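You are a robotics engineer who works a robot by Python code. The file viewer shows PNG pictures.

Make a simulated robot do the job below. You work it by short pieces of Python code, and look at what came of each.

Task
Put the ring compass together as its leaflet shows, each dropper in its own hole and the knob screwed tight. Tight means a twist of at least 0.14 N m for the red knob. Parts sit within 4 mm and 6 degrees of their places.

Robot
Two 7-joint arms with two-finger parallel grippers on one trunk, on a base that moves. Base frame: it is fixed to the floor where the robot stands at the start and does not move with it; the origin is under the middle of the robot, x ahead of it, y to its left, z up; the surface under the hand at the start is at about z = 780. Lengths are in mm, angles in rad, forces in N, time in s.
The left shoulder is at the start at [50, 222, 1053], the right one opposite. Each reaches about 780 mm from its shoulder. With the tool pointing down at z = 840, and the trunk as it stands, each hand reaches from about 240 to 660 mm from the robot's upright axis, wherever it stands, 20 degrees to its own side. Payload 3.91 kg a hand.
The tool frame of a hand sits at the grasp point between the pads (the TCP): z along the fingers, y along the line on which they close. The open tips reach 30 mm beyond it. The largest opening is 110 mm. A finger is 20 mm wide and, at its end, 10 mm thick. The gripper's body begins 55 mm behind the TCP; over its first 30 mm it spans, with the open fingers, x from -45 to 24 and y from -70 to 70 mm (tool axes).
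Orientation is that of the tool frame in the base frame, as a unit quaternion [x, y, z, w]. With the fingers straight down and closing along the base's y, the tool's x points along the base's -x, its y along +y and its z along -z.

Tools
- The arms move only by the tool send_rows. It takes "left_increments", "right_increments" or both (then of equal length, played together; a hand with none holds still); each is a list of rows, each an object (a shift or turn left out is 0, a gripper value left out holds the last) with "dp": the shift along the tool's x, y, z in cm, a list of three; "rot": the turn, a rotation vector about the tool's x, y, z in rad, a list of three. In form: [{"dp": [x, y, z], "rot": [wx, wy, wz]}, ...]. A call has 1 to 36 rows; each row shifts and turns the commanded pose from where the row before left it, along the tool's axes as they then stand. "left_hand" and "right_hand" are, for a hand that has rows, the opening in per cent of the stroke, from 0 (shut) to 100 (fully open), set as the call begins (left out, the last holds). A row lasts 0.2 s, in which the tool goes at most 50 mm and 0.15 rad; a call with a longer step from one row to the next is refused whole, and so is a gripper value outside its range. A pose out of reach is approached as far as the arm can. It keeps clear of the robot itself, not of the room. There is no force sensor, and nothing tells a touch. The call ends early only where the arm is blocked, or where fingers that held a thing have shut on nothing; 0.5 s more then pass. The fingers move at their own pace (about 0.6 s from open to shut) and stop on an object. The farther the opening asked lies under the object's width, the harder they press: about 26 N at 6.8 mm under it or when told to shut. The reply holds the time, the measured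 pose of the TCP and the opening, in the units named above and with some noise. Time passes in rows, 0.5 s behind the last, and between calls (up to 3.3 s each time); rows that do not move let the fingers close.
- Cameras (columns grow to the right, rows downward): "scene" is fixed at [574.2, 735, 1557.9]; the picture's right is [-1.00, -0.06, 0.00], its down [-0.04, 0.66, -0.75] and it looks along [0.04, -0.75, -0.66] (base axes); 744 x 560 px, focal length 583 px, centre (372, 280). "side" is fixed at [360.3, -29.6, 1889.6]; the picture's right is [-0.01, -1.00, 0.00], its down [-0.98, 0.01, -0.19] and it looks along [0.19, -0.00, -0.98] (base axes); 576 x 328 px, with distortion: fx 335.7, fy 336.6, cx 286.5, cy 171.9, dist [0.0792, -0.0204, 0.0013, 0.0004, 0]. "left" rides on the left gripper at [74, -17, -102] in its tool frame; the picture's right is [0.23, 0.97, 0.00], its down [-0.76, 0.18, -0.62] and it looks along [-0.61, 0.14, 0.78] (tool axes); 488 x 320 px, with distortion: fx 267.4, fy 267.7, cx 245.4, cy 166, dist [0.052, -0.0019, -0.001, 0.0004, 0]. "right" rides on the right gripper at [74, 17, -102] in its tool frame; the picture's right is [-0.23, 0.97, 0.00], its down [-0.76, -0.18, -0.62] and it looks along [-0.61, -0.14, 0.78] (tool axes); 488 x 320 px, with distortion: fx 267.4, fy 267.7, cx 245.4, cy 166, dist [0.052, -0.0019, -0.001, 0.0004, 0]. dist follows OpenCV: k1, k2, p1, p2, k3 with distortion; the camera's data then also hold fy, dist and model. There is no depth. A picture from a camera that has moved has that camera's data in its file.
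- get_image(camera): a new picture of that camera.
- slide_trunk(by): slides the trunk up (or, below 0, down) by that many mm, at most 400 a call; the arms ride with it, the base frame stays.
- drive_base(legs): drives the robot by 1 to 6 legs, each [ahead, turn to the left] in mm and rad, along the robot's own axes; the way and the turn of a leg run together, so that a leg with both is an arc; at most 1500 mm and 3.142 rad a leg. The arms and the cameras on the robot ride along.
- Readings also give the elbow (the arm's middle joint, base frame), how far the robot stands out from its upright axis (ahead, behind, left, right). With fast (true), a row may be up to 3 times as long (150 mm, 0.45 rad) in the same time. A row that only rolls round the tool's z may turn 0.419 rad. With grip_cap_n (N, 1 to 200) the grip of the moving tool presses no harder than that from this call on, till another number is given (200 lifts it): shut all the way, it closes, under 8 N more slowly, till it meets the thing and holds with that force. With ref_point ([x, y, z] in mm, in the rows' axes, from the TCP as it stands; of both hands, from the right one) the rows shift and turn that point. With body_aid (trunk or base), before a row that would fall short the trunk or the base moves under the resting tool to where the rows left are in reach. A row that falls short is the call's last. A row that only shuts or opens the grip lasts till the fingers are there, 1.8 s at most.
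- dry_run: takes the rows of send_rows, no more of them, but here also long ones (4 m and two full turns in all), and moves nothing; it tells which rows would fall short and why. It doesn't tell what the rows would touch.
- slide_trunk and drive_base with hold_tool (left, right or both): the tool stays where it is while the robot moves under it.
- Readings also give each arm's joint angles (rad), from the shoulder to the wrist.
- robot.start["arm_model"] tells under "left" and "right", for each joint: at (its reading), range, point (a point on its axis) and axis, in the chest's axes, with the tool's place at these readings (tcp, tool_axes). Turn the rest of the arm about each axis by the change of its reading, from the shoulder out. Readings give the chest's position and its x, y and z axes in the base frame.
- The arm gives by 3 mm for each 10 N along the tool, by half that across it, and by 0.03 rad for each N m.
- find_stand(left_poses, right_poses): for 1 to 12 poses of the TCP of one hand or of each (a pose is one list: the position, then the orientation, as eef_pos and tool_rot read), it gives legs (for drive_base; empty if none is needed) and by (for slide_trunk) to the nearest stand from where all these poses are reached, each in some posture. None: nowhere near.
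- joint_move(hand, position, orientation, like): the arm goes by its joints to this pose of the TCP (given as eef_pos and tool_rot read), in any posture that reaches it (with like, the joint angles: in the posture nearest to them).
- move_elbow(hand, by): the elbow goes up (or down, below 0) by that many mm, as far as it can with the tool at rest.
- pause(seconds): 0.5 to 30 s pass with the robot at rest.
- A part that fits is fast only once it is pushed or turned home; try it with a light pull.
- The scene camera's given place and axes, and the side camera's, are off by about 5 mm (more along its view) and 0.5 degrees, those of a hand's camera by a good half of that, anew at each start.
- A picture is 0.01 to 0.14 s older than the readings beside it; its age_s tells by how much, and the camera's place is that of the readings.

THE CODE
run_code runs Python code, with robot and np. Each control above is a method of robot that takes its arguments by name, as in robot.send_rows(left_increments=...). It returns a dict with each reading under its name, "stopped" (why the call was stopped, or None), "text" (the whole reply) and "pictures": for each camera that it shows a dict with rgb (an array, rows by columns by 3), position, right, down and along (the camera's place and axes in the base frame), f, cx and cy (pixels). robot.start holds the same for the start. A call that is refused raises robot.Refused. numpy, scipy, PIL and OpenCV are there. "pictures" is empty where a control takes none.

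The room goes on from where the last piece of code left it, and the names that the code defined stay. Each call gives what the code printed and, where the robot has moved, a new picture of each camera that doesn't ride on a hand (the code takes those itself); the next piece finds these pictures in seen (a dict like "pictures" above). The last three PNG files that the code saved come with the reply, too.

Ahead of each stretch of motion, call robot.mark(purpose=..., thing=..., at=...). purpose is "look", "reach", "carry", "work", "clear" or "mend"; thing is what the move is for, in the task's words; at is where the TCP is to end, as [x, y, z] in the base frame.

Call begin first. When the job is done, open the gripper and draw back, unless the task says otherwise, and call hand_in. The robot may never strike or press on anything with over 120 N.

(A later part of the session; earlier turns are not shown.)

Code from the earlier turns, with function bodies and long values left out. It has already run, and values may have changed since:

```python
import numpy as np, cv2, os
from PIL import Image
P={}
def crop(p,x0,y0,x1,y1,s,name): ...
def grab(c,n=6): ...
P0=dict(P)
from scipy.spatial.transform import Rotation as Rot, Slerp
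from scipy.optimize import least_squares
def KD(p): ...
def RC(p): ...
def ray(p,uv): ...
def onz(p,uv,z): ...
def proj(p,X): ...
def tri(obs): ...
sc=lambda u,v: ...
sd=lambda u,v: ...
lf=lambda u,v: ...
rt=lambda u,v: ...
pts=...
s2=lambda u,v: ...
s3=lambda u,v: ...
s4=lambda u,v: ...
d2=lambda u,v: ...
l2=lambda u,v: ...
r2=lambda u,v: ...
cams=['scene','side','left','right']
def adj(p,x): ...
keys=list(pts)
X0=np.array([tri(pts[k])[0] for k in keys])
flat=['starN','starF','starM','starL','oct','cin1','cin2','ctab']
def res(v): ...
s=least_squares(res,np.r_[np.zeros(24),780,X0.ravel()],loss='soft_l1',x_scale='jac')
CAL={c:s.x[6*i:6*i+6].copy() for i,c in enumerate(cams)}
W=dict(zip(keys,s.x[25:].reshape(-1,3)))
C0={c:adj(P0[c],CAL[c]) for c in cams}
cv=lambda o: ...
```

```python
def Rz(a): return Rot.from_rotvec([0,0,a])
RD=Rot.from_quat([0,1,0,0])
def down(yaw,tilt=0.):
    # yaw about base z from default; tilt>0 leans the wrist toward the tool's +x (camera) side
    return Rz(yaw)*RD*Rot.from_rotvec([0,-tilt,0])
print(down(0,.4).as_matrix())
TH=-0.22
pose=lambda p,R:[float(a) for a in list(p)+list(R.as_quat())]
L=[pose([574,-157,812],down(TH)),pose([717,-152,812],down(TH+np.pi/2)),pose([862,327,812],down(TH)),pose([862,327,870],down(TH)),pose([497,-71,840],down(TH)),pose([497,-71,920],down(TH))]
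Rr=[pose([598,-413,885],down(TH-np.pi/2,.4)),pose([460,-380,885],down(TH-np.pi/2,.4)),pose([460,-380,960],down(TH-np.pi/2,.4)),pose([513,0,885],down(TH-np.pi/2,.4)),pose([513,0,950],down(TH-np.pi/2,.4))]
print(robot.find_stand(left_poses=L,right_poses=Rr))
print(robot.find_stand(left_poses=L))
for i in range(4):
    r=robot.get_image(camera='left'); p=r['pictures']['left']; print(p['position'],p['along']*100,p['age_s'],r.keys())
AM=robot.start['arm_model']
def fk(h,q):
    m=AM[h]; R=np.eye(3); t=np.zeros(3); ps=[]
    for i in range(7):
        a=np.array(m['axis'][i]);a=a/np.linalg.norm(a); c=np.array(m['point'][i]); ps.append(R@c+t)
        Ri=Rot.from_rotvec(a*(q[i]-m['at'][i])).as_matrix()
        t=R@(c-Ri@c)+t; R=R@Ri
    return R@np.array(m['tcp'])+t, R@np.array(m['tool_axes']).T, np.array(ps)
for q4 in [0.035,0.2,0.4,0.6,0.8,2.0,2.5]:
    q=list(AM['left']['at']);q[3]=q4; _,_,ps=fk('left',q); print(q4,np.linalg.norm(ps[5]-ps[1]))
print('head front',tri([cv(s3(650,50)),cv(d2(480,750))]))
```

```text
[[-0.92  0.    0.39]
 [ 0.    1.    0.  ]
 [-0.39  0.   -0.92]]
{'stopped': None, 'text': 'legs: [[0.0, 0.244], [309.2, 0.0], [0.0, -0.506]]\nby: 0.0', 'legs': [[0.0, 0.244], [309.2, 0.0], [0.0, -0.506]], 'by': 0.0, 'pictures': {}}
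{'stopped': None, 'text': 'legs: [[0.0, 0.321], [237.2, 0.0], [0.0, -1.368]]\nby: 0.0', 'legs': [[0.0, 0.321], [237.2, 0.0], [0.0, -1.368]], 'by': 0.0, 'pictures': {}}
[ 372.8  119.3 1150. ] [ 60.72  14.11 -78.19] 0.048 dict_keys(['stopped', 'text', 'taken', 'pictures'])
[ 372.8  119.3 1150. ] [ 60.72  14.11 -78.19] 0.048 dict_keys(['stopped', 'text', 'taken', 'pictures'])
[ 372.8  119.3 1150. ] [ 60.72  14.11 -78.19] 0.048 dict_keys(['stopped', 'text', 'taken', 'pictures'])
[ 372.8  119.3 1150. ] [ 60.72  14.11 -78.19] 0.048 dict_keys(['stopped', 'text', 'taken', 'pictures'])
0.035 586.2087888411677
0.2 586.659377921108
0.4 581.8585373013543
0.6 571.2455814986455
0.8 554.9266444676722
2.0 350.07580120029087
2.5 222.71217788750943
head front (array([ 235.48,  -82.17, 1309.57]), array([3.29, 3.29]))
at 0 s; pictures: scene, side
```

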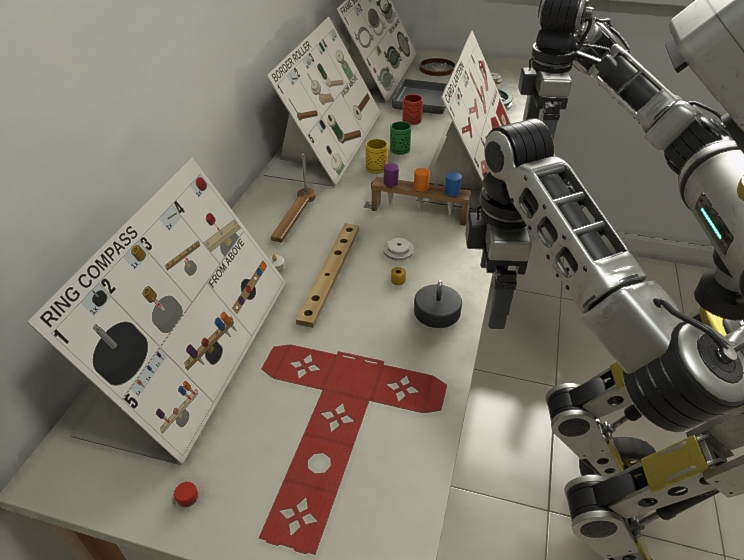

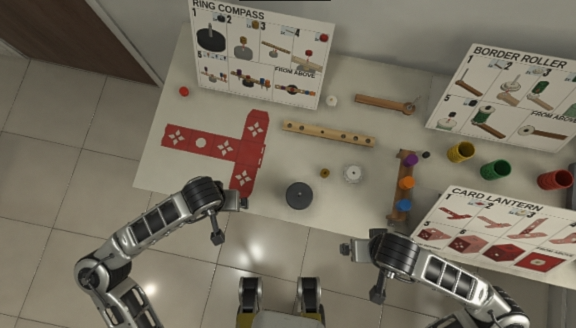

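```python
ST=dict(robot.start)
def cur(h): return np.array(ST[h+'_eef_pos'],float),Rot.from_quat(ST[h+'_tool_rot'])
def rows_from(p,R,wps):
    rows=[]
    for p2,R2 in wps:
        p2=np.array(p2,float)
        rows.append({'dp':[float(a) for a in R.inv().apply(p2-p)/10],'rot':[float(a) for a in (R.inv()*R2).as_rotvec()]}); p,R=p2,R2
    return rows
def test(stand,h,wps):
    S=Rz(stand[2]).inv(); w=[(S.apply(np.array(p,float)-[stand[0],stand[1],0]),S*R) for p,R in wps]
    try: print(h,robot.dry_run(**{h+'_increments':rows_from(*cur(h),w)})['text'])
    except robot.Refused as e: print('refused',e)
for stand in [(227.6,-28.6,-.25),(240,-24,-.2),(215,40,-.25)]:
    print(stand)
    test(stand,'left',[([862,327,880],down(TH)),([862,327,810],down(TH)),([862,327,880],down(TH)),([497,-71,920],down(TH)),([497,-71,880],down(TH))])
    test(stand,'left',[([574,-157,880],down(TH)),([574,-157,812],down(TH)),([497,-71,920],down(TH)),([497,-71,840],down(TH))])
    test(stand,'right',[([574,-157,880],down(TH-1.57)),([574,-157,812],down(TH-1.57)),([497,-71,920],down(TH-1.57)),([497,-71,840],down(TH-1.57)),([717,-152,880],down(TH-1.57)),([717,-152,810],down(TH-1.57))])
    Rt=down(TH-np.pi/2,.4)
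    test(stand,'right',[([598,-413,885],Rt),([460,-380,885],Rt),([460,-380,960],Rt),([513,0,950],Rt),([513,0,885],Rt)])
```

```text
(227.6, -28.6, -0.25)
left left hand would fall short: row 1, 2, 3 (row 1: joint 7 at its end (1 is at the shoulder); short by 56.0 mm and 0.0 rad; another posture of the arm reaches the last pose; with body_aid the robot looks for a place from which the rows are in reach)
left every row is in reach
right every row is in reach
right every row is in reach
(240, -24, -0.2)
left left hand would fall short: row 1, 2, 3 (row 1: joint 7 at its end (1 is at the shoulder); short by 46.0 mm and 0.0 rad; another posture of the arm reaches the last pose; with body_aid the robot looks for a place from which the rows are in reach)
left every row is in reach
right every row is in reach
right every row is in reach
(215, 40, -0.25)
left left hand would fall short: row 1, 2, 3 (row 1: joint 7 at its end (1 is at the shoulder); short by 19.0 mm and 0.0 rad; another posture of the arm reaches the last pose; with body_aid the robot looks for a place from which the rows are in reach)
left every row is in reach
right every row is in reach
right every row is in reach
at 0 s; pictures: scene, side
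```

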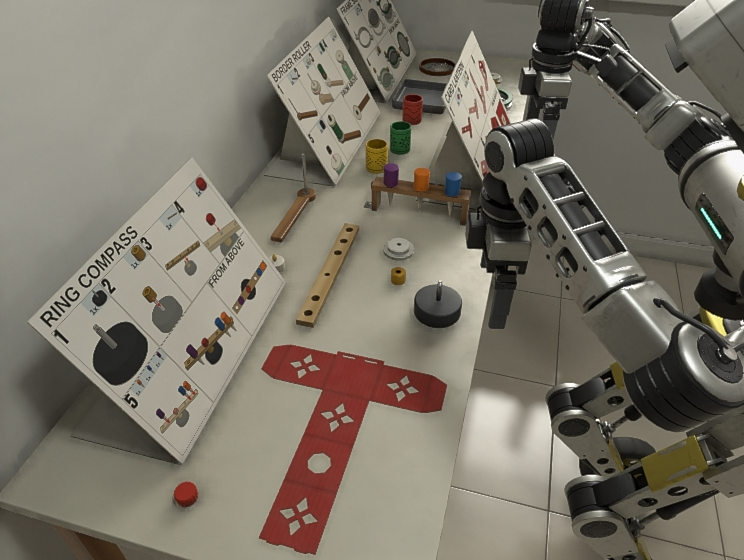

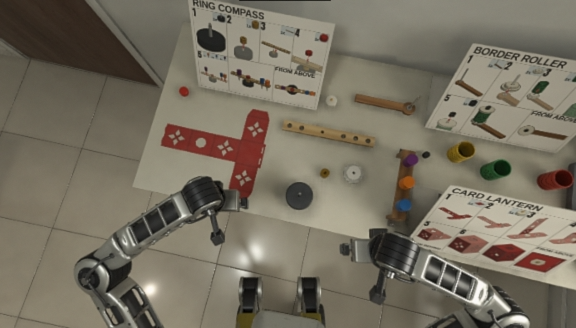

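```python
for stand in [(227.6,-28.6,-.25),(217,-33,-.3),(236,-30,-.25)]:
    print(stand)
    test(stand,'left',[([862,327,880],down(TH+1.6)),([862,327,808],down(TH+1.6)),([862,327,880],down(TH+1.6)),([497,-71,920],down(TH+4.0)),([497,-71,880],down(TH+4.0)),([497,-71,880],down(TH+2.0)),([497,-71,880],down(TH)),([497,-71,880],down(TH-1))])
    test(stand,'left',[([880,335,880],down(TH+1.6)),([880,335,808],down(TH+1.6))])
    test(stand,'left',[([717,-152,880],down(TH+1.6)),([717,-152,808],down(TH+1.6))])
crop(P0['right'],0,80,488,260,3,'a.png')
crop(P0['scene'],455,190,545,340,9,'b.png')
```

```text
(227.6, -28.6, -0.25)
left every row is in reach
left every row is in reach
left every row is in reach
(217, -33, -0.3)
left every row is in reach
left every row is in reach
left every row is in reach
(236, -30, -0.25)
left every row is in reach
left every row is in reach
left every row is in reach
at 0 s; pictures: scene, side, a.png, b.png
```

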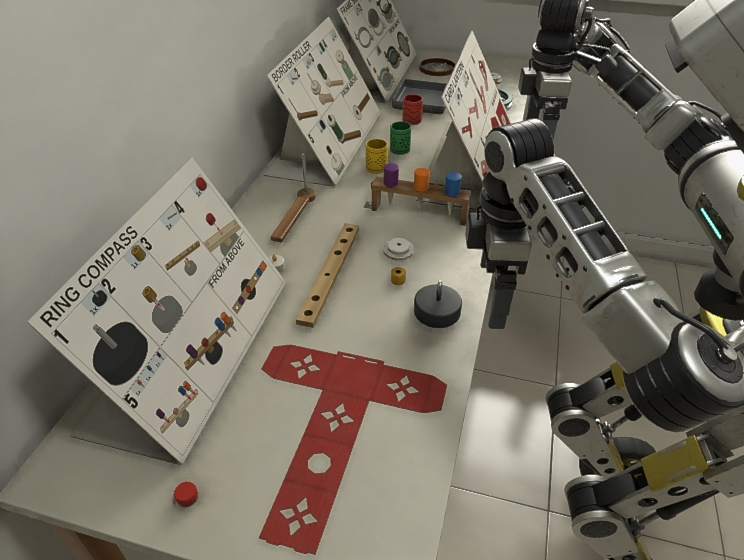

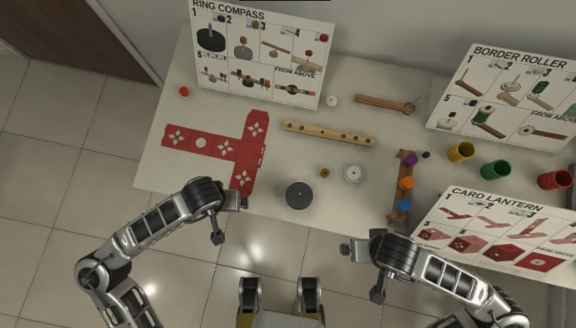

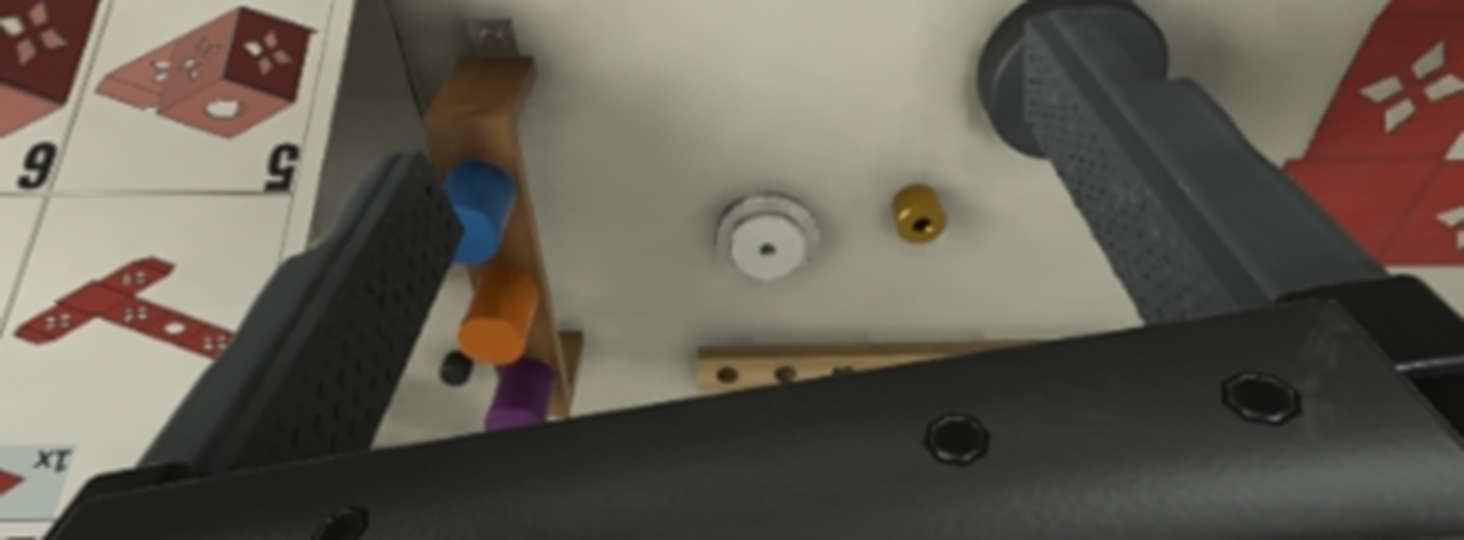

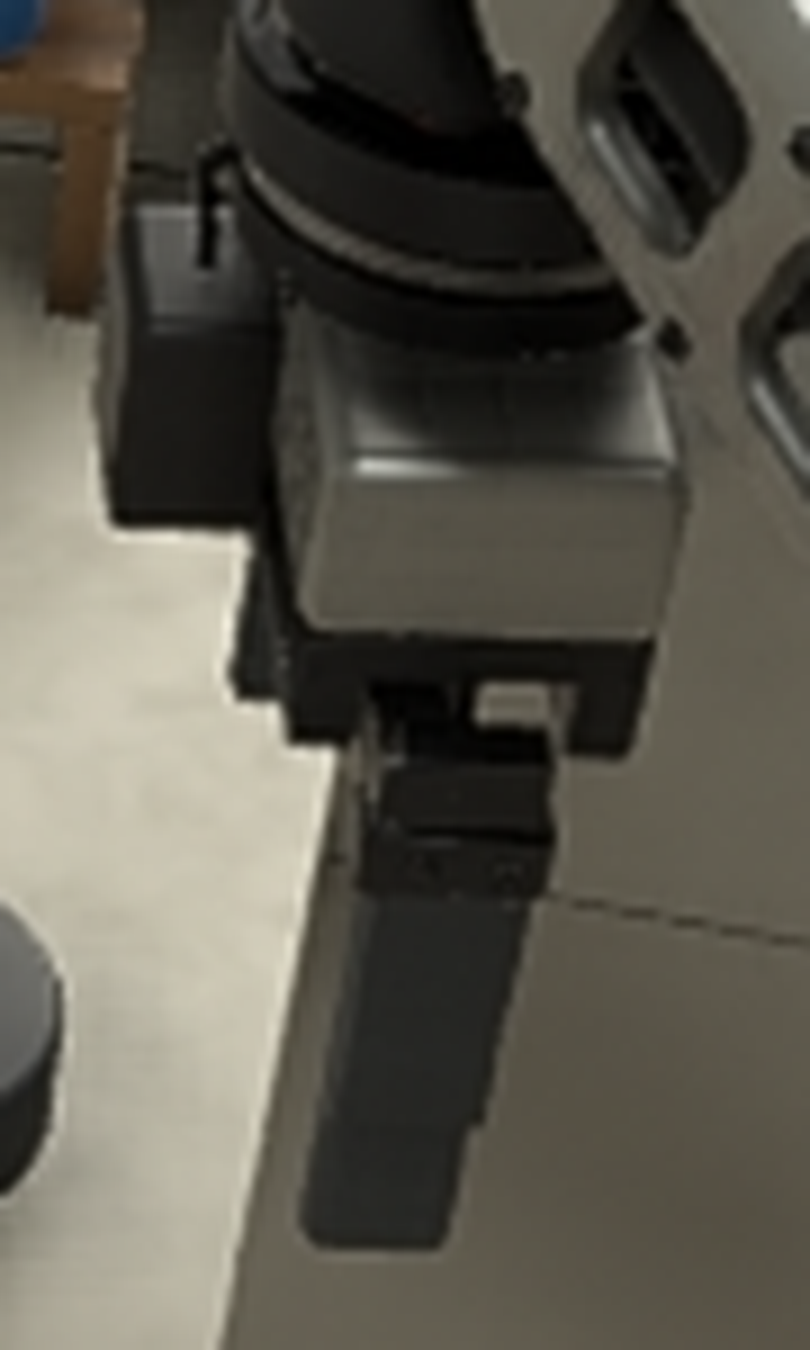

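```python
def upd(r,show=True):
    for k,v in r.items():
        if k not in('pictures',): ST[k]=v
    if show: print(r['text'])
    return r
robot.mark(purpose='reach',thing='ring compass parts (brass spacer first)',at=[500,-325,1093])
upd(robot.drive_base(legs=[[230,-0.25]]))
V={}
for c in cams: V[c,0]=P0[c]
def snap(i,cs=cams):
    for c in cs:
        p=dict(robot.get_image(camera=c)['pictures'][c]); p['name']=c; p['id']=(c,i)
        if c in('left','right'): p['tcp']=cur(c); p['open']=ST[c+'_opening']
        V[c,i]=p
snap(1)
crop(V['left',1],0,0,488,240,3,'a.png');crop(V['right',1],0,0,488,240,3,'b.png')
```

```text
time_s: 2.3
left_eef_pos: [691.9, -4.7, 1048.3]
left_tool_rot: [0.124, 0.992, 0.0, 0.001]
left_opening: 110.1
left_joint angles: [1.843, 0.555, -1.339, 1.56, -1.326, 1.941, -2.063]
left_elbow: [607.0, 248.9, 1128.2]
right_eef_pos: [501.2, -325.0, 1094.5]
right_tool_rot: [0.123, 0.992, -0.001, 0.0]
right_opening: 110.0
right_joint angles: [2.077, 0.922, -1.361, 1.92, -1.03, 2.011, -1.986]
right_elbow: [327.4, -513.8, 1151.5]
trunk travel left (down, up): [-295.0, 187.0]
robot x, y, heading: [227.7, -24.7, -0.255]
stands out: [491.0, 293.0, 431.0, 513.0]
chest position: [226.7, -28.9, 1053.7]
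chest axes: [[0.9695, -0.245, -0.0001], [0.245, 0.9695, 0.0], [0.0001, 0.0, 1.0]]
at 2 s; pictures: scene, side, a.png, b.png
```

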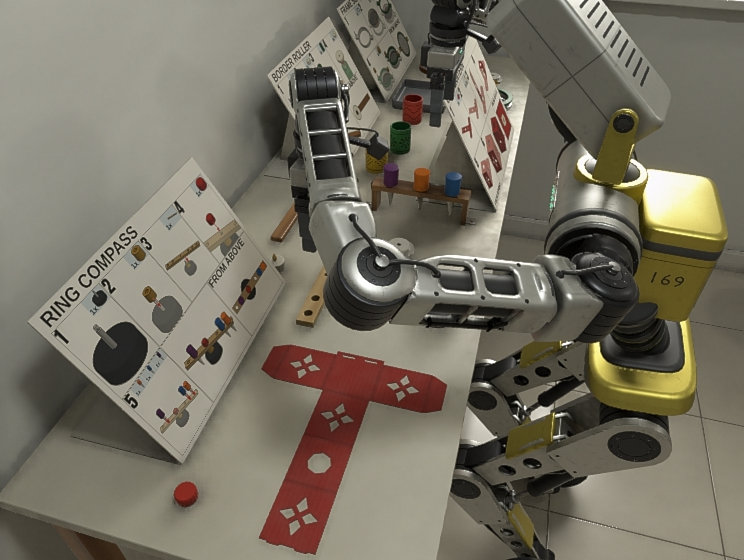

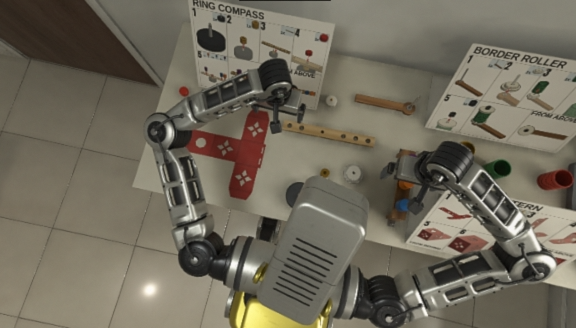

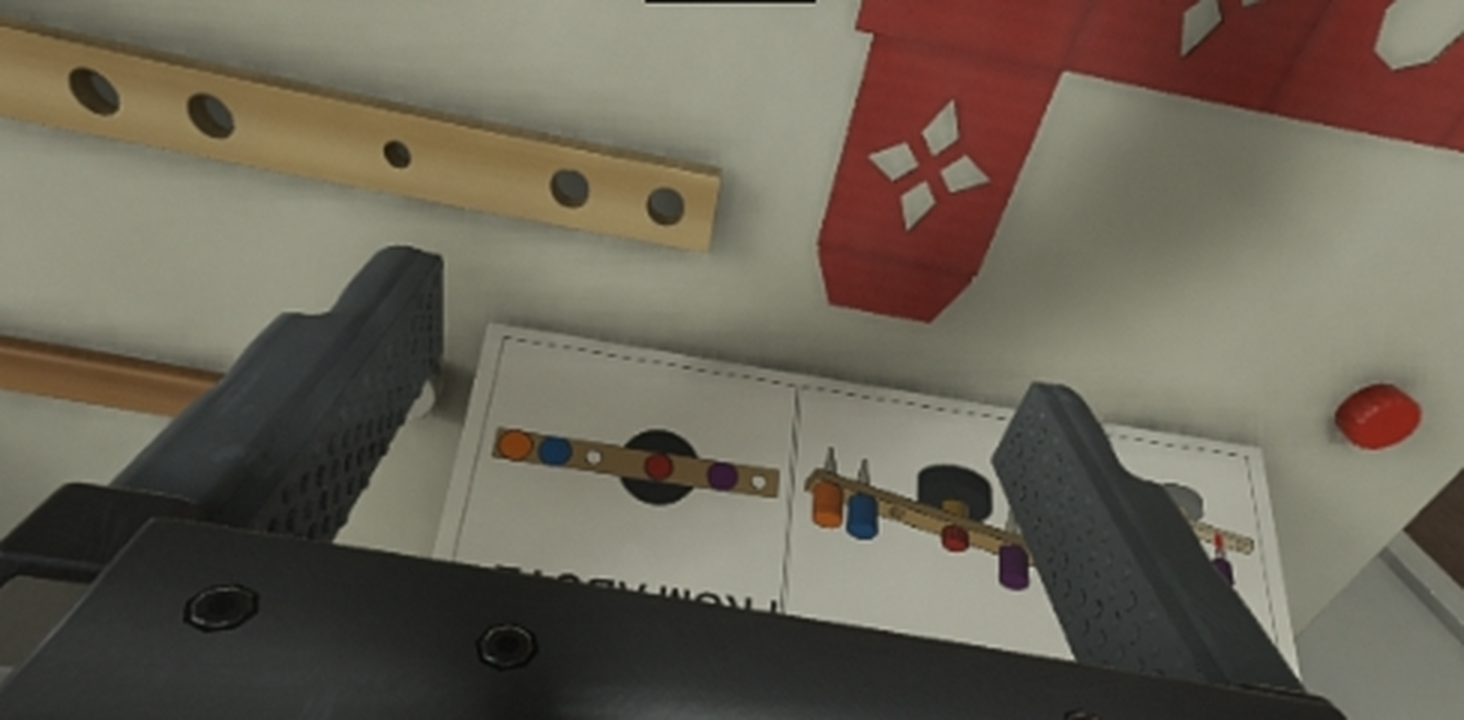

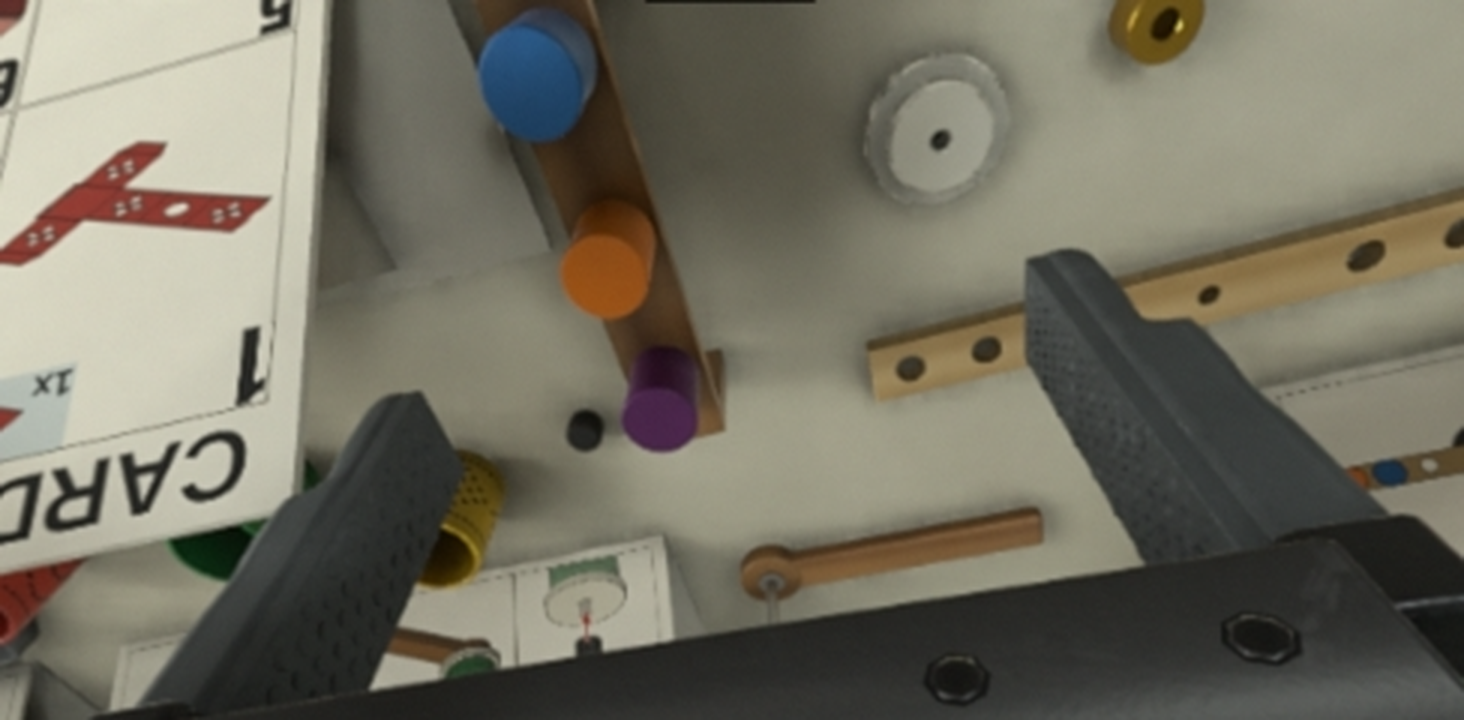

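```python
for c in cams: P0[c]['id']=(c,0)
def add(vid,s,d,off=(0,0)):
    for k,(u,v) in d.items():
        pts[k]=[o for o in pts.get(k,[]) if o[0]['id']!=vid]+[(V[vid],(off[0]+u/s,off[1]+v/s))]
add(('left',1),3,{'h2':(94,91),'h1':(211,115),'h0':(397,154),'h_s1':(569,188),'h_s2':(665,206),'starF':(929,168),'cin2':(1063,71),'knob':(1385,420)})
add(('right',1),3,{'blue':(531,84),'orange':(605,275),'purple':(660,419),'white top':(940,139),'spacer top':(1165,24),'h3':(910,368),'h2':(986,349),'h0':(1209,294),'h_s1':(1365,255)})
def BA(extra=None,verbose=True):
    global W,CAL,VN,ZT
    keys=[k for k in pts if len(pts[k])>1]; X0=np.array([W[k] if k in W else tri(pts[k])[0] for k in keys])
    vids=sorted({o[0]['id'] for k in keys for o in pts[k]}); hv=[v for v in vids if v[0] in('left','right')]
    byv={v:[(i,o[1]) for i,k in enumerate(keys) for o in pts[k] if o[0]['id']==v] for v in vids}
    n0=25+6*len(hv)
    def camf(v,x):
        c=x[6*cams.index(v[0]):][:6].copy()
        if v in hv: c=c+x[25+6*hv.index(v):][:6]
        return adj(V[v],c)
    def res(x):
        XX=x[n0:].reshape(-1,3); X=dict(zip(keys,XX)); r=[]
        for v in vids:
            ii=[a for a,b in byv[v]]; uv=np.array([b for a,b in byv[v]])
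            r+=list(((proj(camf(v,x),XX[ii])-uv)/0.35).ravel())
        for i,c in enumerate(cams):
            s=1 if i<2 else .55
            r+=list(x[6*i:6*i+3]/(np.array([3.5,3.5,7])*s))+list(x[6*i+3:6*i+6]/(0.006*s))
        r+=list((x[25:n0].reshape(-1,6)/[.3,.3,.3,.0008,.0008,.0008]).ravel())
        r+=[(X[k][2]-x[24]-1)/0.4 for k in flat]+[(x[24]-780)/5]
        r+=[(X[k][2]-X['h0'][2])/0.2 for k in ['h1','h2','h3','h_s1','h_s2']]
        r+=[(X[k][2]-X['blue'][2])/0.3 for k in ['orange','purple']]
        r+=list((X['pin top']-X['pin foot'])[:2]/0.2)
        if extra: r+=extra(X)
        return np.array(r)
    x0=np.r_[np.concatenate([CAL[c] for c in cams]),777,np.zeros(6*len(hv)),X0.ravel()]
    s=least_squares(res,x0,loss='soft_l1',x_scale='jac',max_nfev=25)
    CAL={c:s.x[6*i:6*i+6].copy() for i,c in enumerate(cams)}; W=dict(zip(keys,s.x[n0:].reshape(-1,3))); ZT=s.x[24]
    VN={v:s.x[25+6*i:][:6] for i,v in enumerate(hv)}
    sd_=np.sqrt(np.diag(np.linalg.pinv(s.jac.T@s.jac)))[n0:].reshape(-1,3)
    print('cost',s.cost,len(s.fun)-len(s.x),'table',ZT); print(s.x[:24].reshape(4,6)*[1,1,1,1000,1000,1000])
    for v in vids:
        for i,uv in byv[v]:
            e=proj(camf(v,s.x),W[keys[i]])[0]-uv
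            if np.linalg.norm(e)>0.9: print('  outlier',v,keys[i],e)
    if verbose:
        for k,e in zip(keys,sd_):
            if k not in flat: print(k,W[k],e)
def CV(c,i): return adj(V[c,i],CAL[c]+VN.get((c,i),0))
BA()
```

```text
cost 29.952261217922505 111 table 779.5032749684791
[[-0.25 -1.64  6.55  5.88  1.27 -0.81]
 [-1.02 -1.13  3.02  2.34 -1.73 -6.21]
 [-0.22 -0.61 -5.25 -0.61 -1.12  3.66]
 [ 4.78 -0.92 -2.49  1.85 -0.21  1.99]]
  outlier ('left', 1) knob [-0.01  0.96]
  outlier ('right', 0) blue [-1.09 -0.38]
pin top [494.07 -69.87 855.81] [1.92 1.82 2.62]
pin foot [494.07 -69.86 812.35] [1.93 1.82 2.72]
spacer top [ 569.83 -154.16  803.76] [2.   1.74 2.67]
white top [ 570.35 -249.82  798.13] [2.02 1.7  2.86]
h_s2 [734.71 -38.5  793.8 ] [2.29 1.9  2.69]
h_s1 [726.32 -79.47 793.81] [2.24 1.85 2.68]
h0 [ 711.93 -149.5   793.81] [2.19 1.78 2.68]
h1 [ 697.27 -219.61  793.81] [2.16 1.8  2.69]
h2 [ 689.04 -260.84  793.81] [2.13 1.76 2.69]
h3 [ 680.49 -302.39  793.82] [2.14 1.74 2.69]
purple [ 593.7  -407.67  891.38] [2.02 1.78 2.85]
orange [ 525.29 -392.26  891.39] [1.89 1.69 2.85]
blue [ 457.35 -376.99  891.45] [1.79 1.71 2.84]
knob [856.86 325.33 794.9 ] [2.86 2.74 2.65]
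at 2 s; pictures: none, as the robot has not moved
```

```python
from math import comb
CMD={h:cur(h) for h in('left','right')}
def bez(ps,t):
    ps=np.array(ps,float); n=len(ps)-1
    return sum(comb(n,i)*(1-t)[:,None]**(n-i)*t[:,None]**i*ps[i] for i in range(n+1))
def ease(n,a=.25):
    v=np.array([min(1,(i+.5)/(a*n),(n-i-.5)/(a*n)) for i in range(n)]); return np.cumsum(v)/v.sum()
def path(start,ps,R,v=40,w=.14,n=None,rspan=(0,1),rv=None):
    p0,R0=start; tt=np.linspace(0,1,300); C=bez([p0]+list(ps),tt); s=np.r_[0,np.cumsum(np.linalg.norm(np.diff(C,axis=0),axis=1))]+tt*1e-6
    rv=(R0.inv()*R).as_rotvec() if rv is None else np.array(rv)
    m=n or 2
    while True:
        e=ease(m); er=np.clip((e-rspan[0])/(rspan[1]-rspan[0]),0,1)
        if np.diff(np.r_[0,e]).max()*s[-1]<=v and np.diff(np.r_[0,er]).max()*np.linalg.norm(rv)<=w: break
        m+=1
    return [(np.array([np.interp(a*s[-1],s,C[:,j]) for j in range(3)]),R0*Rot.from_rotvec(rv*b)) for a,b in zip(e,er)]
def go(left=None,right=None,dry=False,**kw):
    d={h:list(w) for h,w in(('left',left),('right',right)) if w}
    n=max(map(len,d.values()))
    a={h+'_increments':rows_from(*CMD[h],w+[w[-1]]*(n-len(w))) for h,w in d.items()}
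    if dry: print(n,'rows:',robot.dry_run(**a)['text']); return
    r=upd(robot.send_rows(**a,**kw),False)
    for h,w in d.items(): CMD[h]=(np.array(w[-1][0],float),w[-1][1])
    print(n,'rows; stopped:',r['stopped'],'t',r['time_s'],'chest',r['chest position'])
    if r['stopped'] or not r['text'].startswith('time_s'): print(r['text'])
    for h in d: rep(h)
    return r
def rep(h):
    p,R=cur(h); print(' ',h,p,'err',p-CMD[h][0],'rot err mrad',(R*CMD[h][1].inv()).as_rotvec()*1000,'open',ST[h+'_opening'],'q',ST[h+'_joint angles'])
sp=W['spacer top']; kb=W['knob']
wl=path(CMD['left'],[[730,200,1040],[kb[0],kb[1],990],[kb[0],kb[1],920]],down(TH+1.9))
wr=path(CMD['right'],[[545,-190,1080],[sp[0],sp[1],990],[sp[0],sp[1],870]],down(TH),n=len(wl))
go(wl,wr,dry=True)
robot.mark(purpose='reach',thing='brass spacer (left hand on its way to the red knob)',at=[float(sp[0]),float(sp[1]),813])
go(wl,wr,left_hand=55,right_hand=50)
snap(2)
crop(V['left',2],0,0,488,240,3,'a.png');crop(V['right',2],0,0,488,240,3,'b.png')
```

```text
19 rows: every row is in reach
19 rows; stopped: None t 6.5 chest [226.8, -28.0, 1051.7]
  left [857.8 325.4 918.3] err [ 0.94  0.07 -1.7 ] rot err mrad [-2.98  2.67 -1.66] open 60.4 q [1.775, 0.925, -1.761, 0.826, -1.457, 1.635, -1.323]
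  right [ 568.9 -154.2  870.2] err [-0.93 -0.04  0.2 ] rot err mrad [ 5.52 -4.63 -2.42] open 55.8 q [1.826, 0.389, -1.813, 1.944, -1.403, 1.347, -1.658]
at 6 s; pictures: scene, side, a.png, b.png
```

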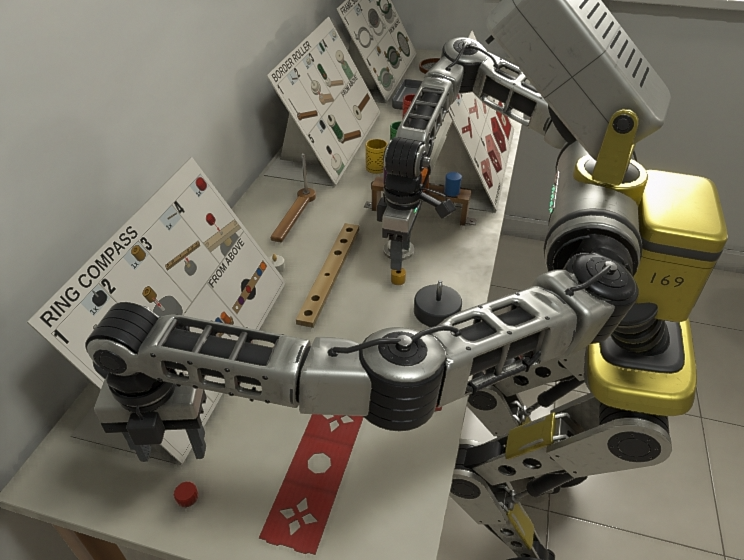

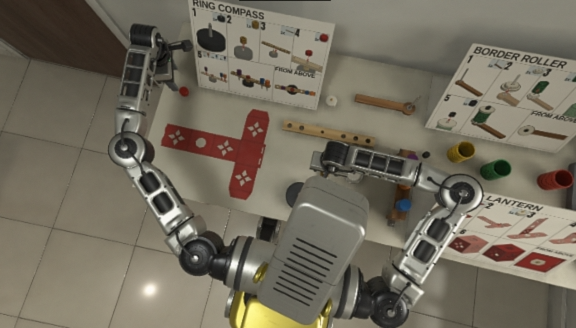

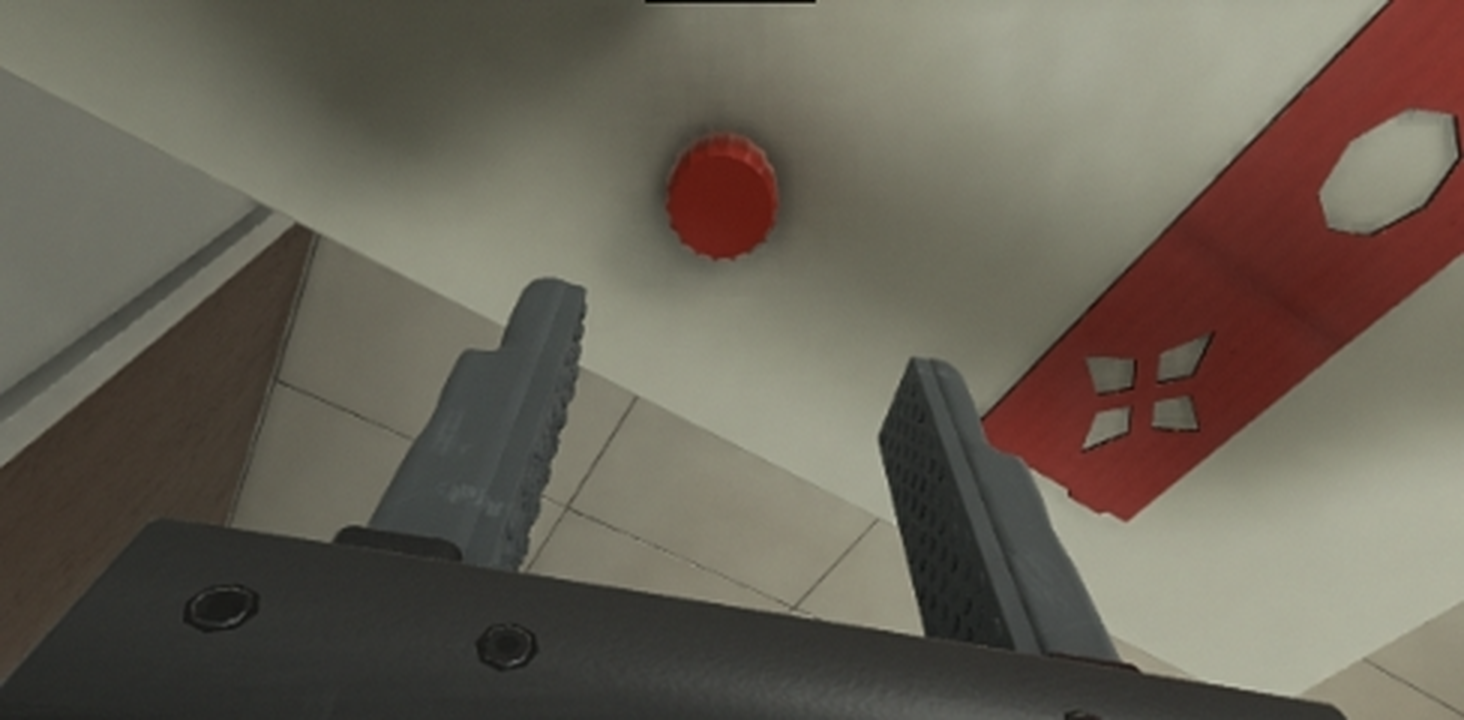

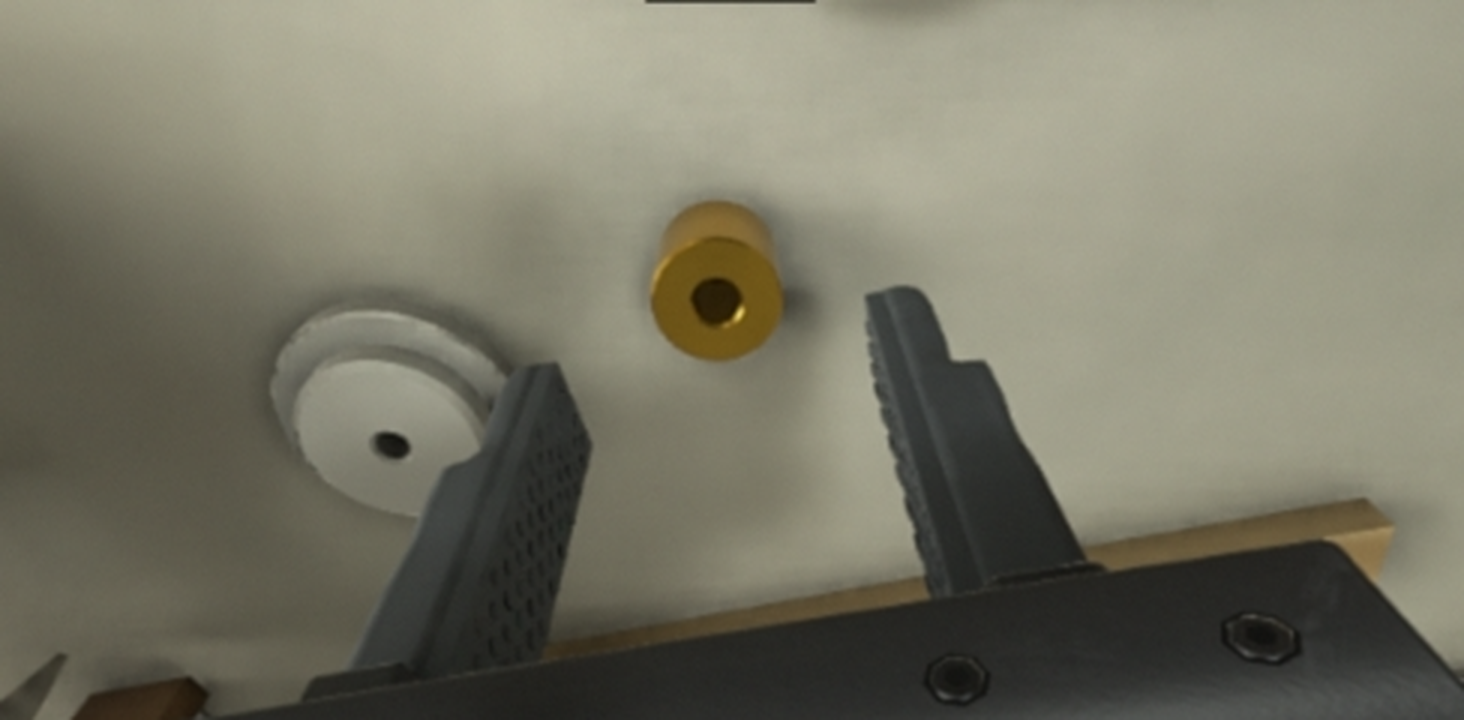

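```python
from scipy.ndimage import map_coordinates, gaussian_filter1d
def samp(p,uv):
    return np.stack([map_coordinates(p['rgb'][...,j].astype(float),[uv[:,1]-.5,uv[:,0]-.5],order=3,mode='nearest') for j in range(3)],1)
def circ(c,r,a=None):
    a=np.linspace(0,2*np.pi,73) if a is None else np.atleast_1d(a)
    return np.array(c,float)+r*np.stack([np.cos(a),np.sin(a),0*a],1)
def fitc(p,c,r,ang=(0,360),band=2.,fixr=False,it=3):
    c=np.array(c,float); A=np.radians(np.concatenate([np.arange(a,b,5) for a,b in np.reshape(ang,(-1,2))]))
    for k in range(it):
        E=[]
        rr=np.linspace(r-band,r+band,41)
        X=c+rr[None,:,None]*np.stack([np.cos(A),np.sin(A),0*A],1)[:,None,:]
        S=samp(p,proj(p,X.reshape(-1,3))).reshape(len(A),41,3)
        G=np.linalg.norm(gaussian_filter1d(S,2,axis=1,order=1,mode='nearest'),axis=2)
        E=X[np.arange(len(A)),G.argmax(1),:2]
        s=least_squares(lambda x:np.linalg.norm(E-x[:2],axis=1)-(r if fixr else x[2]),[c[0],c[1],r],loss='cauchy',f_scale=.25)
        c[:2]=s.x[:2]; r=r if fixr else s.x[2]; band=max(band*.7,1.)
    return c,r,np.median(np.abs(s.fun))
def view(p,center,half,s,name=None,curves=(),marks=()):
    u,v=center if len(center)==2 else proj(p,center)[0]
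    x0,y0=int(u-half),int(v-half)
    im=np.array(Image.fromarray(p['rgb']).crop((x0,y0,x0+2*half,y0+2*half)).resize((2*half*s,2*half*s),Image.BICUBIC))
    cols=[(0,255,0),(0,200,255),(255,0,255),(255,255,0),(255,255,255),(255,60,60)]
    for i,c in enumerate(curves):
        for q in (proj(p,c)-[x0,y0])*s: cv2.circle(im,(int(q[0]),int(q[1])),1,cols[i%6],-1)
    for m in marks:
        q=(proj(p,m)[0]-[x0,y0])*s; cv2.drawMarker(im,(int(q[0]),int(q[1])),(255,0,0),cv2.MARKER_CROSS,10,1)
    if name: Image.fromarray(im).save(name); print(name,'origin',x0,y0,'scale',s)
    return im
def addc(vid,k,r,uv=None,**kw):
    p=CV(*vid); c=W[k] if uv is None else onz(p,uv,W[k][2])
    c,r,e=fitc(p,c,r,**kw); print(vid,k,c,round(r,2),round(e,2))
    add(vid,1,{k:proj(p,c)[0]}); return view(p,c,30,6,curves=[circ(c,r)],marks=[c])
def sheet(ims,name,n=4):
    ims=list(ims)
    while len(ims)%n: ims.append(ims[0]*0)
    Image.fromarray(np.vstack([np.hstack(ims[i:i+n]) for i in range(0,len(ims),n)])).save(name)
ims=[addc(('right',2),'spacer top',14.5,(717/3,299/3)),addc(('right',2),'white top',4.2,(390/3,445/3)),addc(('left',2),'knob',15,(722/3,206/3)),addc(('left',1),'knob',15,(1385/3,421/3)),addc(('scene',0),'knob',15,(185.3,490.8)),addc(('left',2),'oct',17,(1386/3,172/3),band=3),addc(('left',0),'oct',17,band=3),addc(('scene',0),'oct',17,band=3),addc(('right',1),'spacer top',5.5),addc(('right',1),'blue',17),addc(('right',1),'orange',17),addc(('right',1),'purple',17)]
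add(('left',2),3,{'starL':(1144,395)})
pts['blue']=[o for o in pts['blue'] if o[0]['id']!=('right',0)]
sheet(ims,'a.png')
BA()
view(CV('right',2),W['spacer top'],35,14,'b.png')
```

```text
('right', 2) spacer top [ 570.13 -153.55  803.76] 14.86 0.1
('right', 2) white top [ 570.95 -249.57  798.13] 4.28 0.09
('left', 2) knob [862.38 322.21 794.9 ] 16.06 0.48
('left', 1) knob [858.15 326.13 794.9 ] 15.81 0.2
('scene', 0) knob [858.05 325.28 794.9 ] 14.13 0.29
('left', 2) oct [682.45 260.47 780.5 ] 16.38 0.36
('left', 0) oct [677.97 263.16 780.5 ] 16.56 0.28
('scene', 0) oct [677.65 263.   780.5 ] 16.72 0.37
('right', 1) spacer top [ 570.29 -154.32  803.76] 5.31 0.21
('right', 1) blue [ 457.79 -377.36  891.45] 17.68 0.25
('right', 1) orange [ 526.55 -392.82  891.39] 17.15 0.19
('right', 1) purple [ 594.67 -408.16  891.38] 17.16 0.15
cost 26.895860980997078 119 table 776.9993759735545
[[-3.05 -0.55  6.09  5.64  1.13  0.25]
 [-1.08 -2.93  2.71  2.88 -1.33 -5.29]
 [-0.05  0.45 -1.99 -0.67 -2.69  3.53]
 [ 4.68 -0.12 -0.01  2.13 -0.66  3.62]]
pin top [496.83 -70.09 853.46] [0.85 0.91 2.03]
pin foot [496.83 -70.08 809.97] [0.86 0.91 2.1 ]
spacer top [ 572.68 -154.87  801.07] [0.9  0.86 1.95]
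white top [ 572.85 -250.82  796.03] [1.01 0.98 1.99]
h_s2 [737.96 -39.1  791.16] [0.8  0.77 2.  ]
h_s1 [729.51 -80.12 791.17] [0.82 0.79 2.  ]
h0 [ 715.03 -150.35  791.16] [0.88 0.86 2.  ]
h1 [ 700.32 -220.71  791.16] [0.98 1.04 2.01]
h2 [ 691.99 -262.01  791.16] [1.01 1.04 2.  ]
h3 [ 683.32 -303.65  791.16] [1.12 1.08 2.01]
purple [ 596.8  -409.84  888.54] [1.24 1.23 2.23]
orange [ 528.26 -394.1   888.54] [1.19 1.16 2.23]
blue [ 459.49 -378.7   888.57] [1.1  1.13 2.23]
knob [861.51 325.39 792.43] [0.66 0.64 2.04]
b.png origin 204 66 scale 14
at 6 s; pictures: a.png, b.png
```

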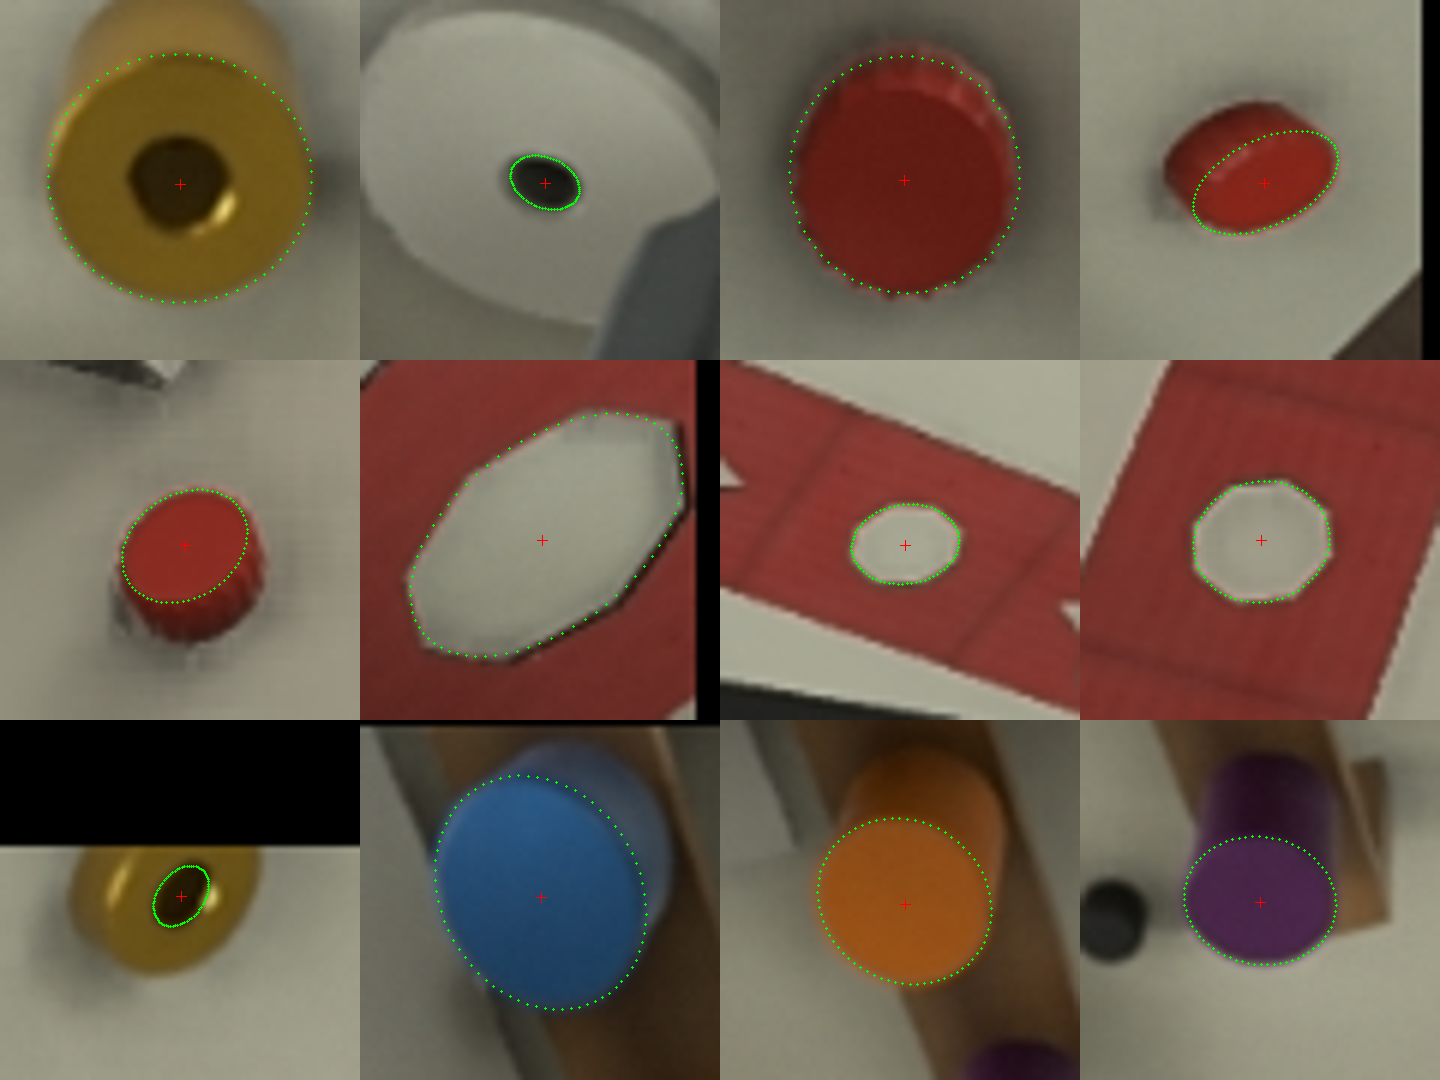

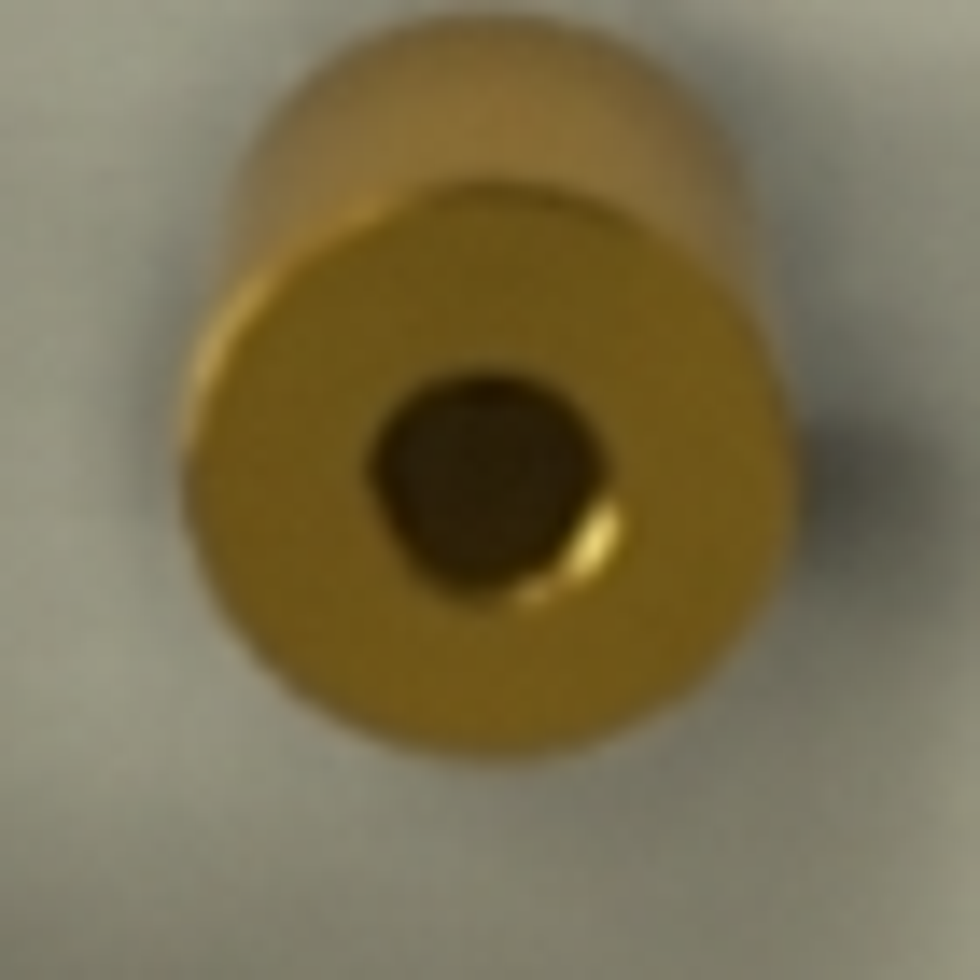

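```python
for h in('left','right'):
    V[h,0]['tcp']=(np.array(robot.start[h+'_eef_pos']),Rot.from_quat(robot.start[h+'_tool_rot'])); V[h,0]['open']=110.
MNT={}
for h in('left','right'):
    ts=[];Rs=[]
    for i in range(3):
        p=V[h,i]; t,R=p['tcp']; ts.append(R.inv().apply(p['position']-t)); Rs.append(R.inv().as_matrix()@RC(p))
    print(h,np.array(ts)); MNT[h]=(np.mean(ts,0),Rot.from_matrix(np.array(Rs)).mean()); print(MNT[h][1].as_matrix().T*100)
def toolcam(h,i):
    p=dict(V[h,i]); p['position']=MNT[h][0]; p['right'],p['down'],p['along']=MNT[h][1].as_matrix().T; return adj(p,CAL[h])
def line(a,b,n=20): return np.linspace(np.array(a,float),np.array(b,float),n)
for h,nm in(('right','a.png'),('left','b.png')):
    ims=[]
    for i in(0,2):
        p=toolcam(h,i); o=p['open']/2
        for sg in(-1,1):
            y=sg*o
            print(h,i,sg,(proj(p,[0,y,27])[0]-32).astype(int))
            ims.append(view(p,[0,y,27],32,10,curves=[np.vstack([line([10,y,0],[10,y,30]),line([10,y,30],[-10,y,30]),line([-10,y,30],[-10,y,0]),line([10,y,30],[10,y+sg*10,30],10)])]))
    sheet(ims,nm,2)
```

```text
left [[  72.5   -16.6  -102.7 ]
 [  72.03  -18.22 -101.15]
 [  74.5   -17.43 -101.45]]
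[[ 22.78  97.37  -0.03]
 [-76.23  17.82 -62.22]
 [-60.58  14.19  78.28]]
right [[  73.     16.19 -103.63]
 [  73.78   15.24 -102.55]
 [  73.51   17.58 -102.23]]
[[-22.78  97.37  -0.14]
 [-76.16 -17.91 -62.28]
 [-60.67 -14.08  78.24]]
right 0 -1 [114 114]
right 0 1 [308  73]
right 2 -1 [158 105]
right 2 1 [256  84]
left 0 -1 [112  73]
left 0 1 [306 112]
left 2 -1 [160  83]
left 2 1 [265 104]
at 6 s; pictures: a.png, b.png
```

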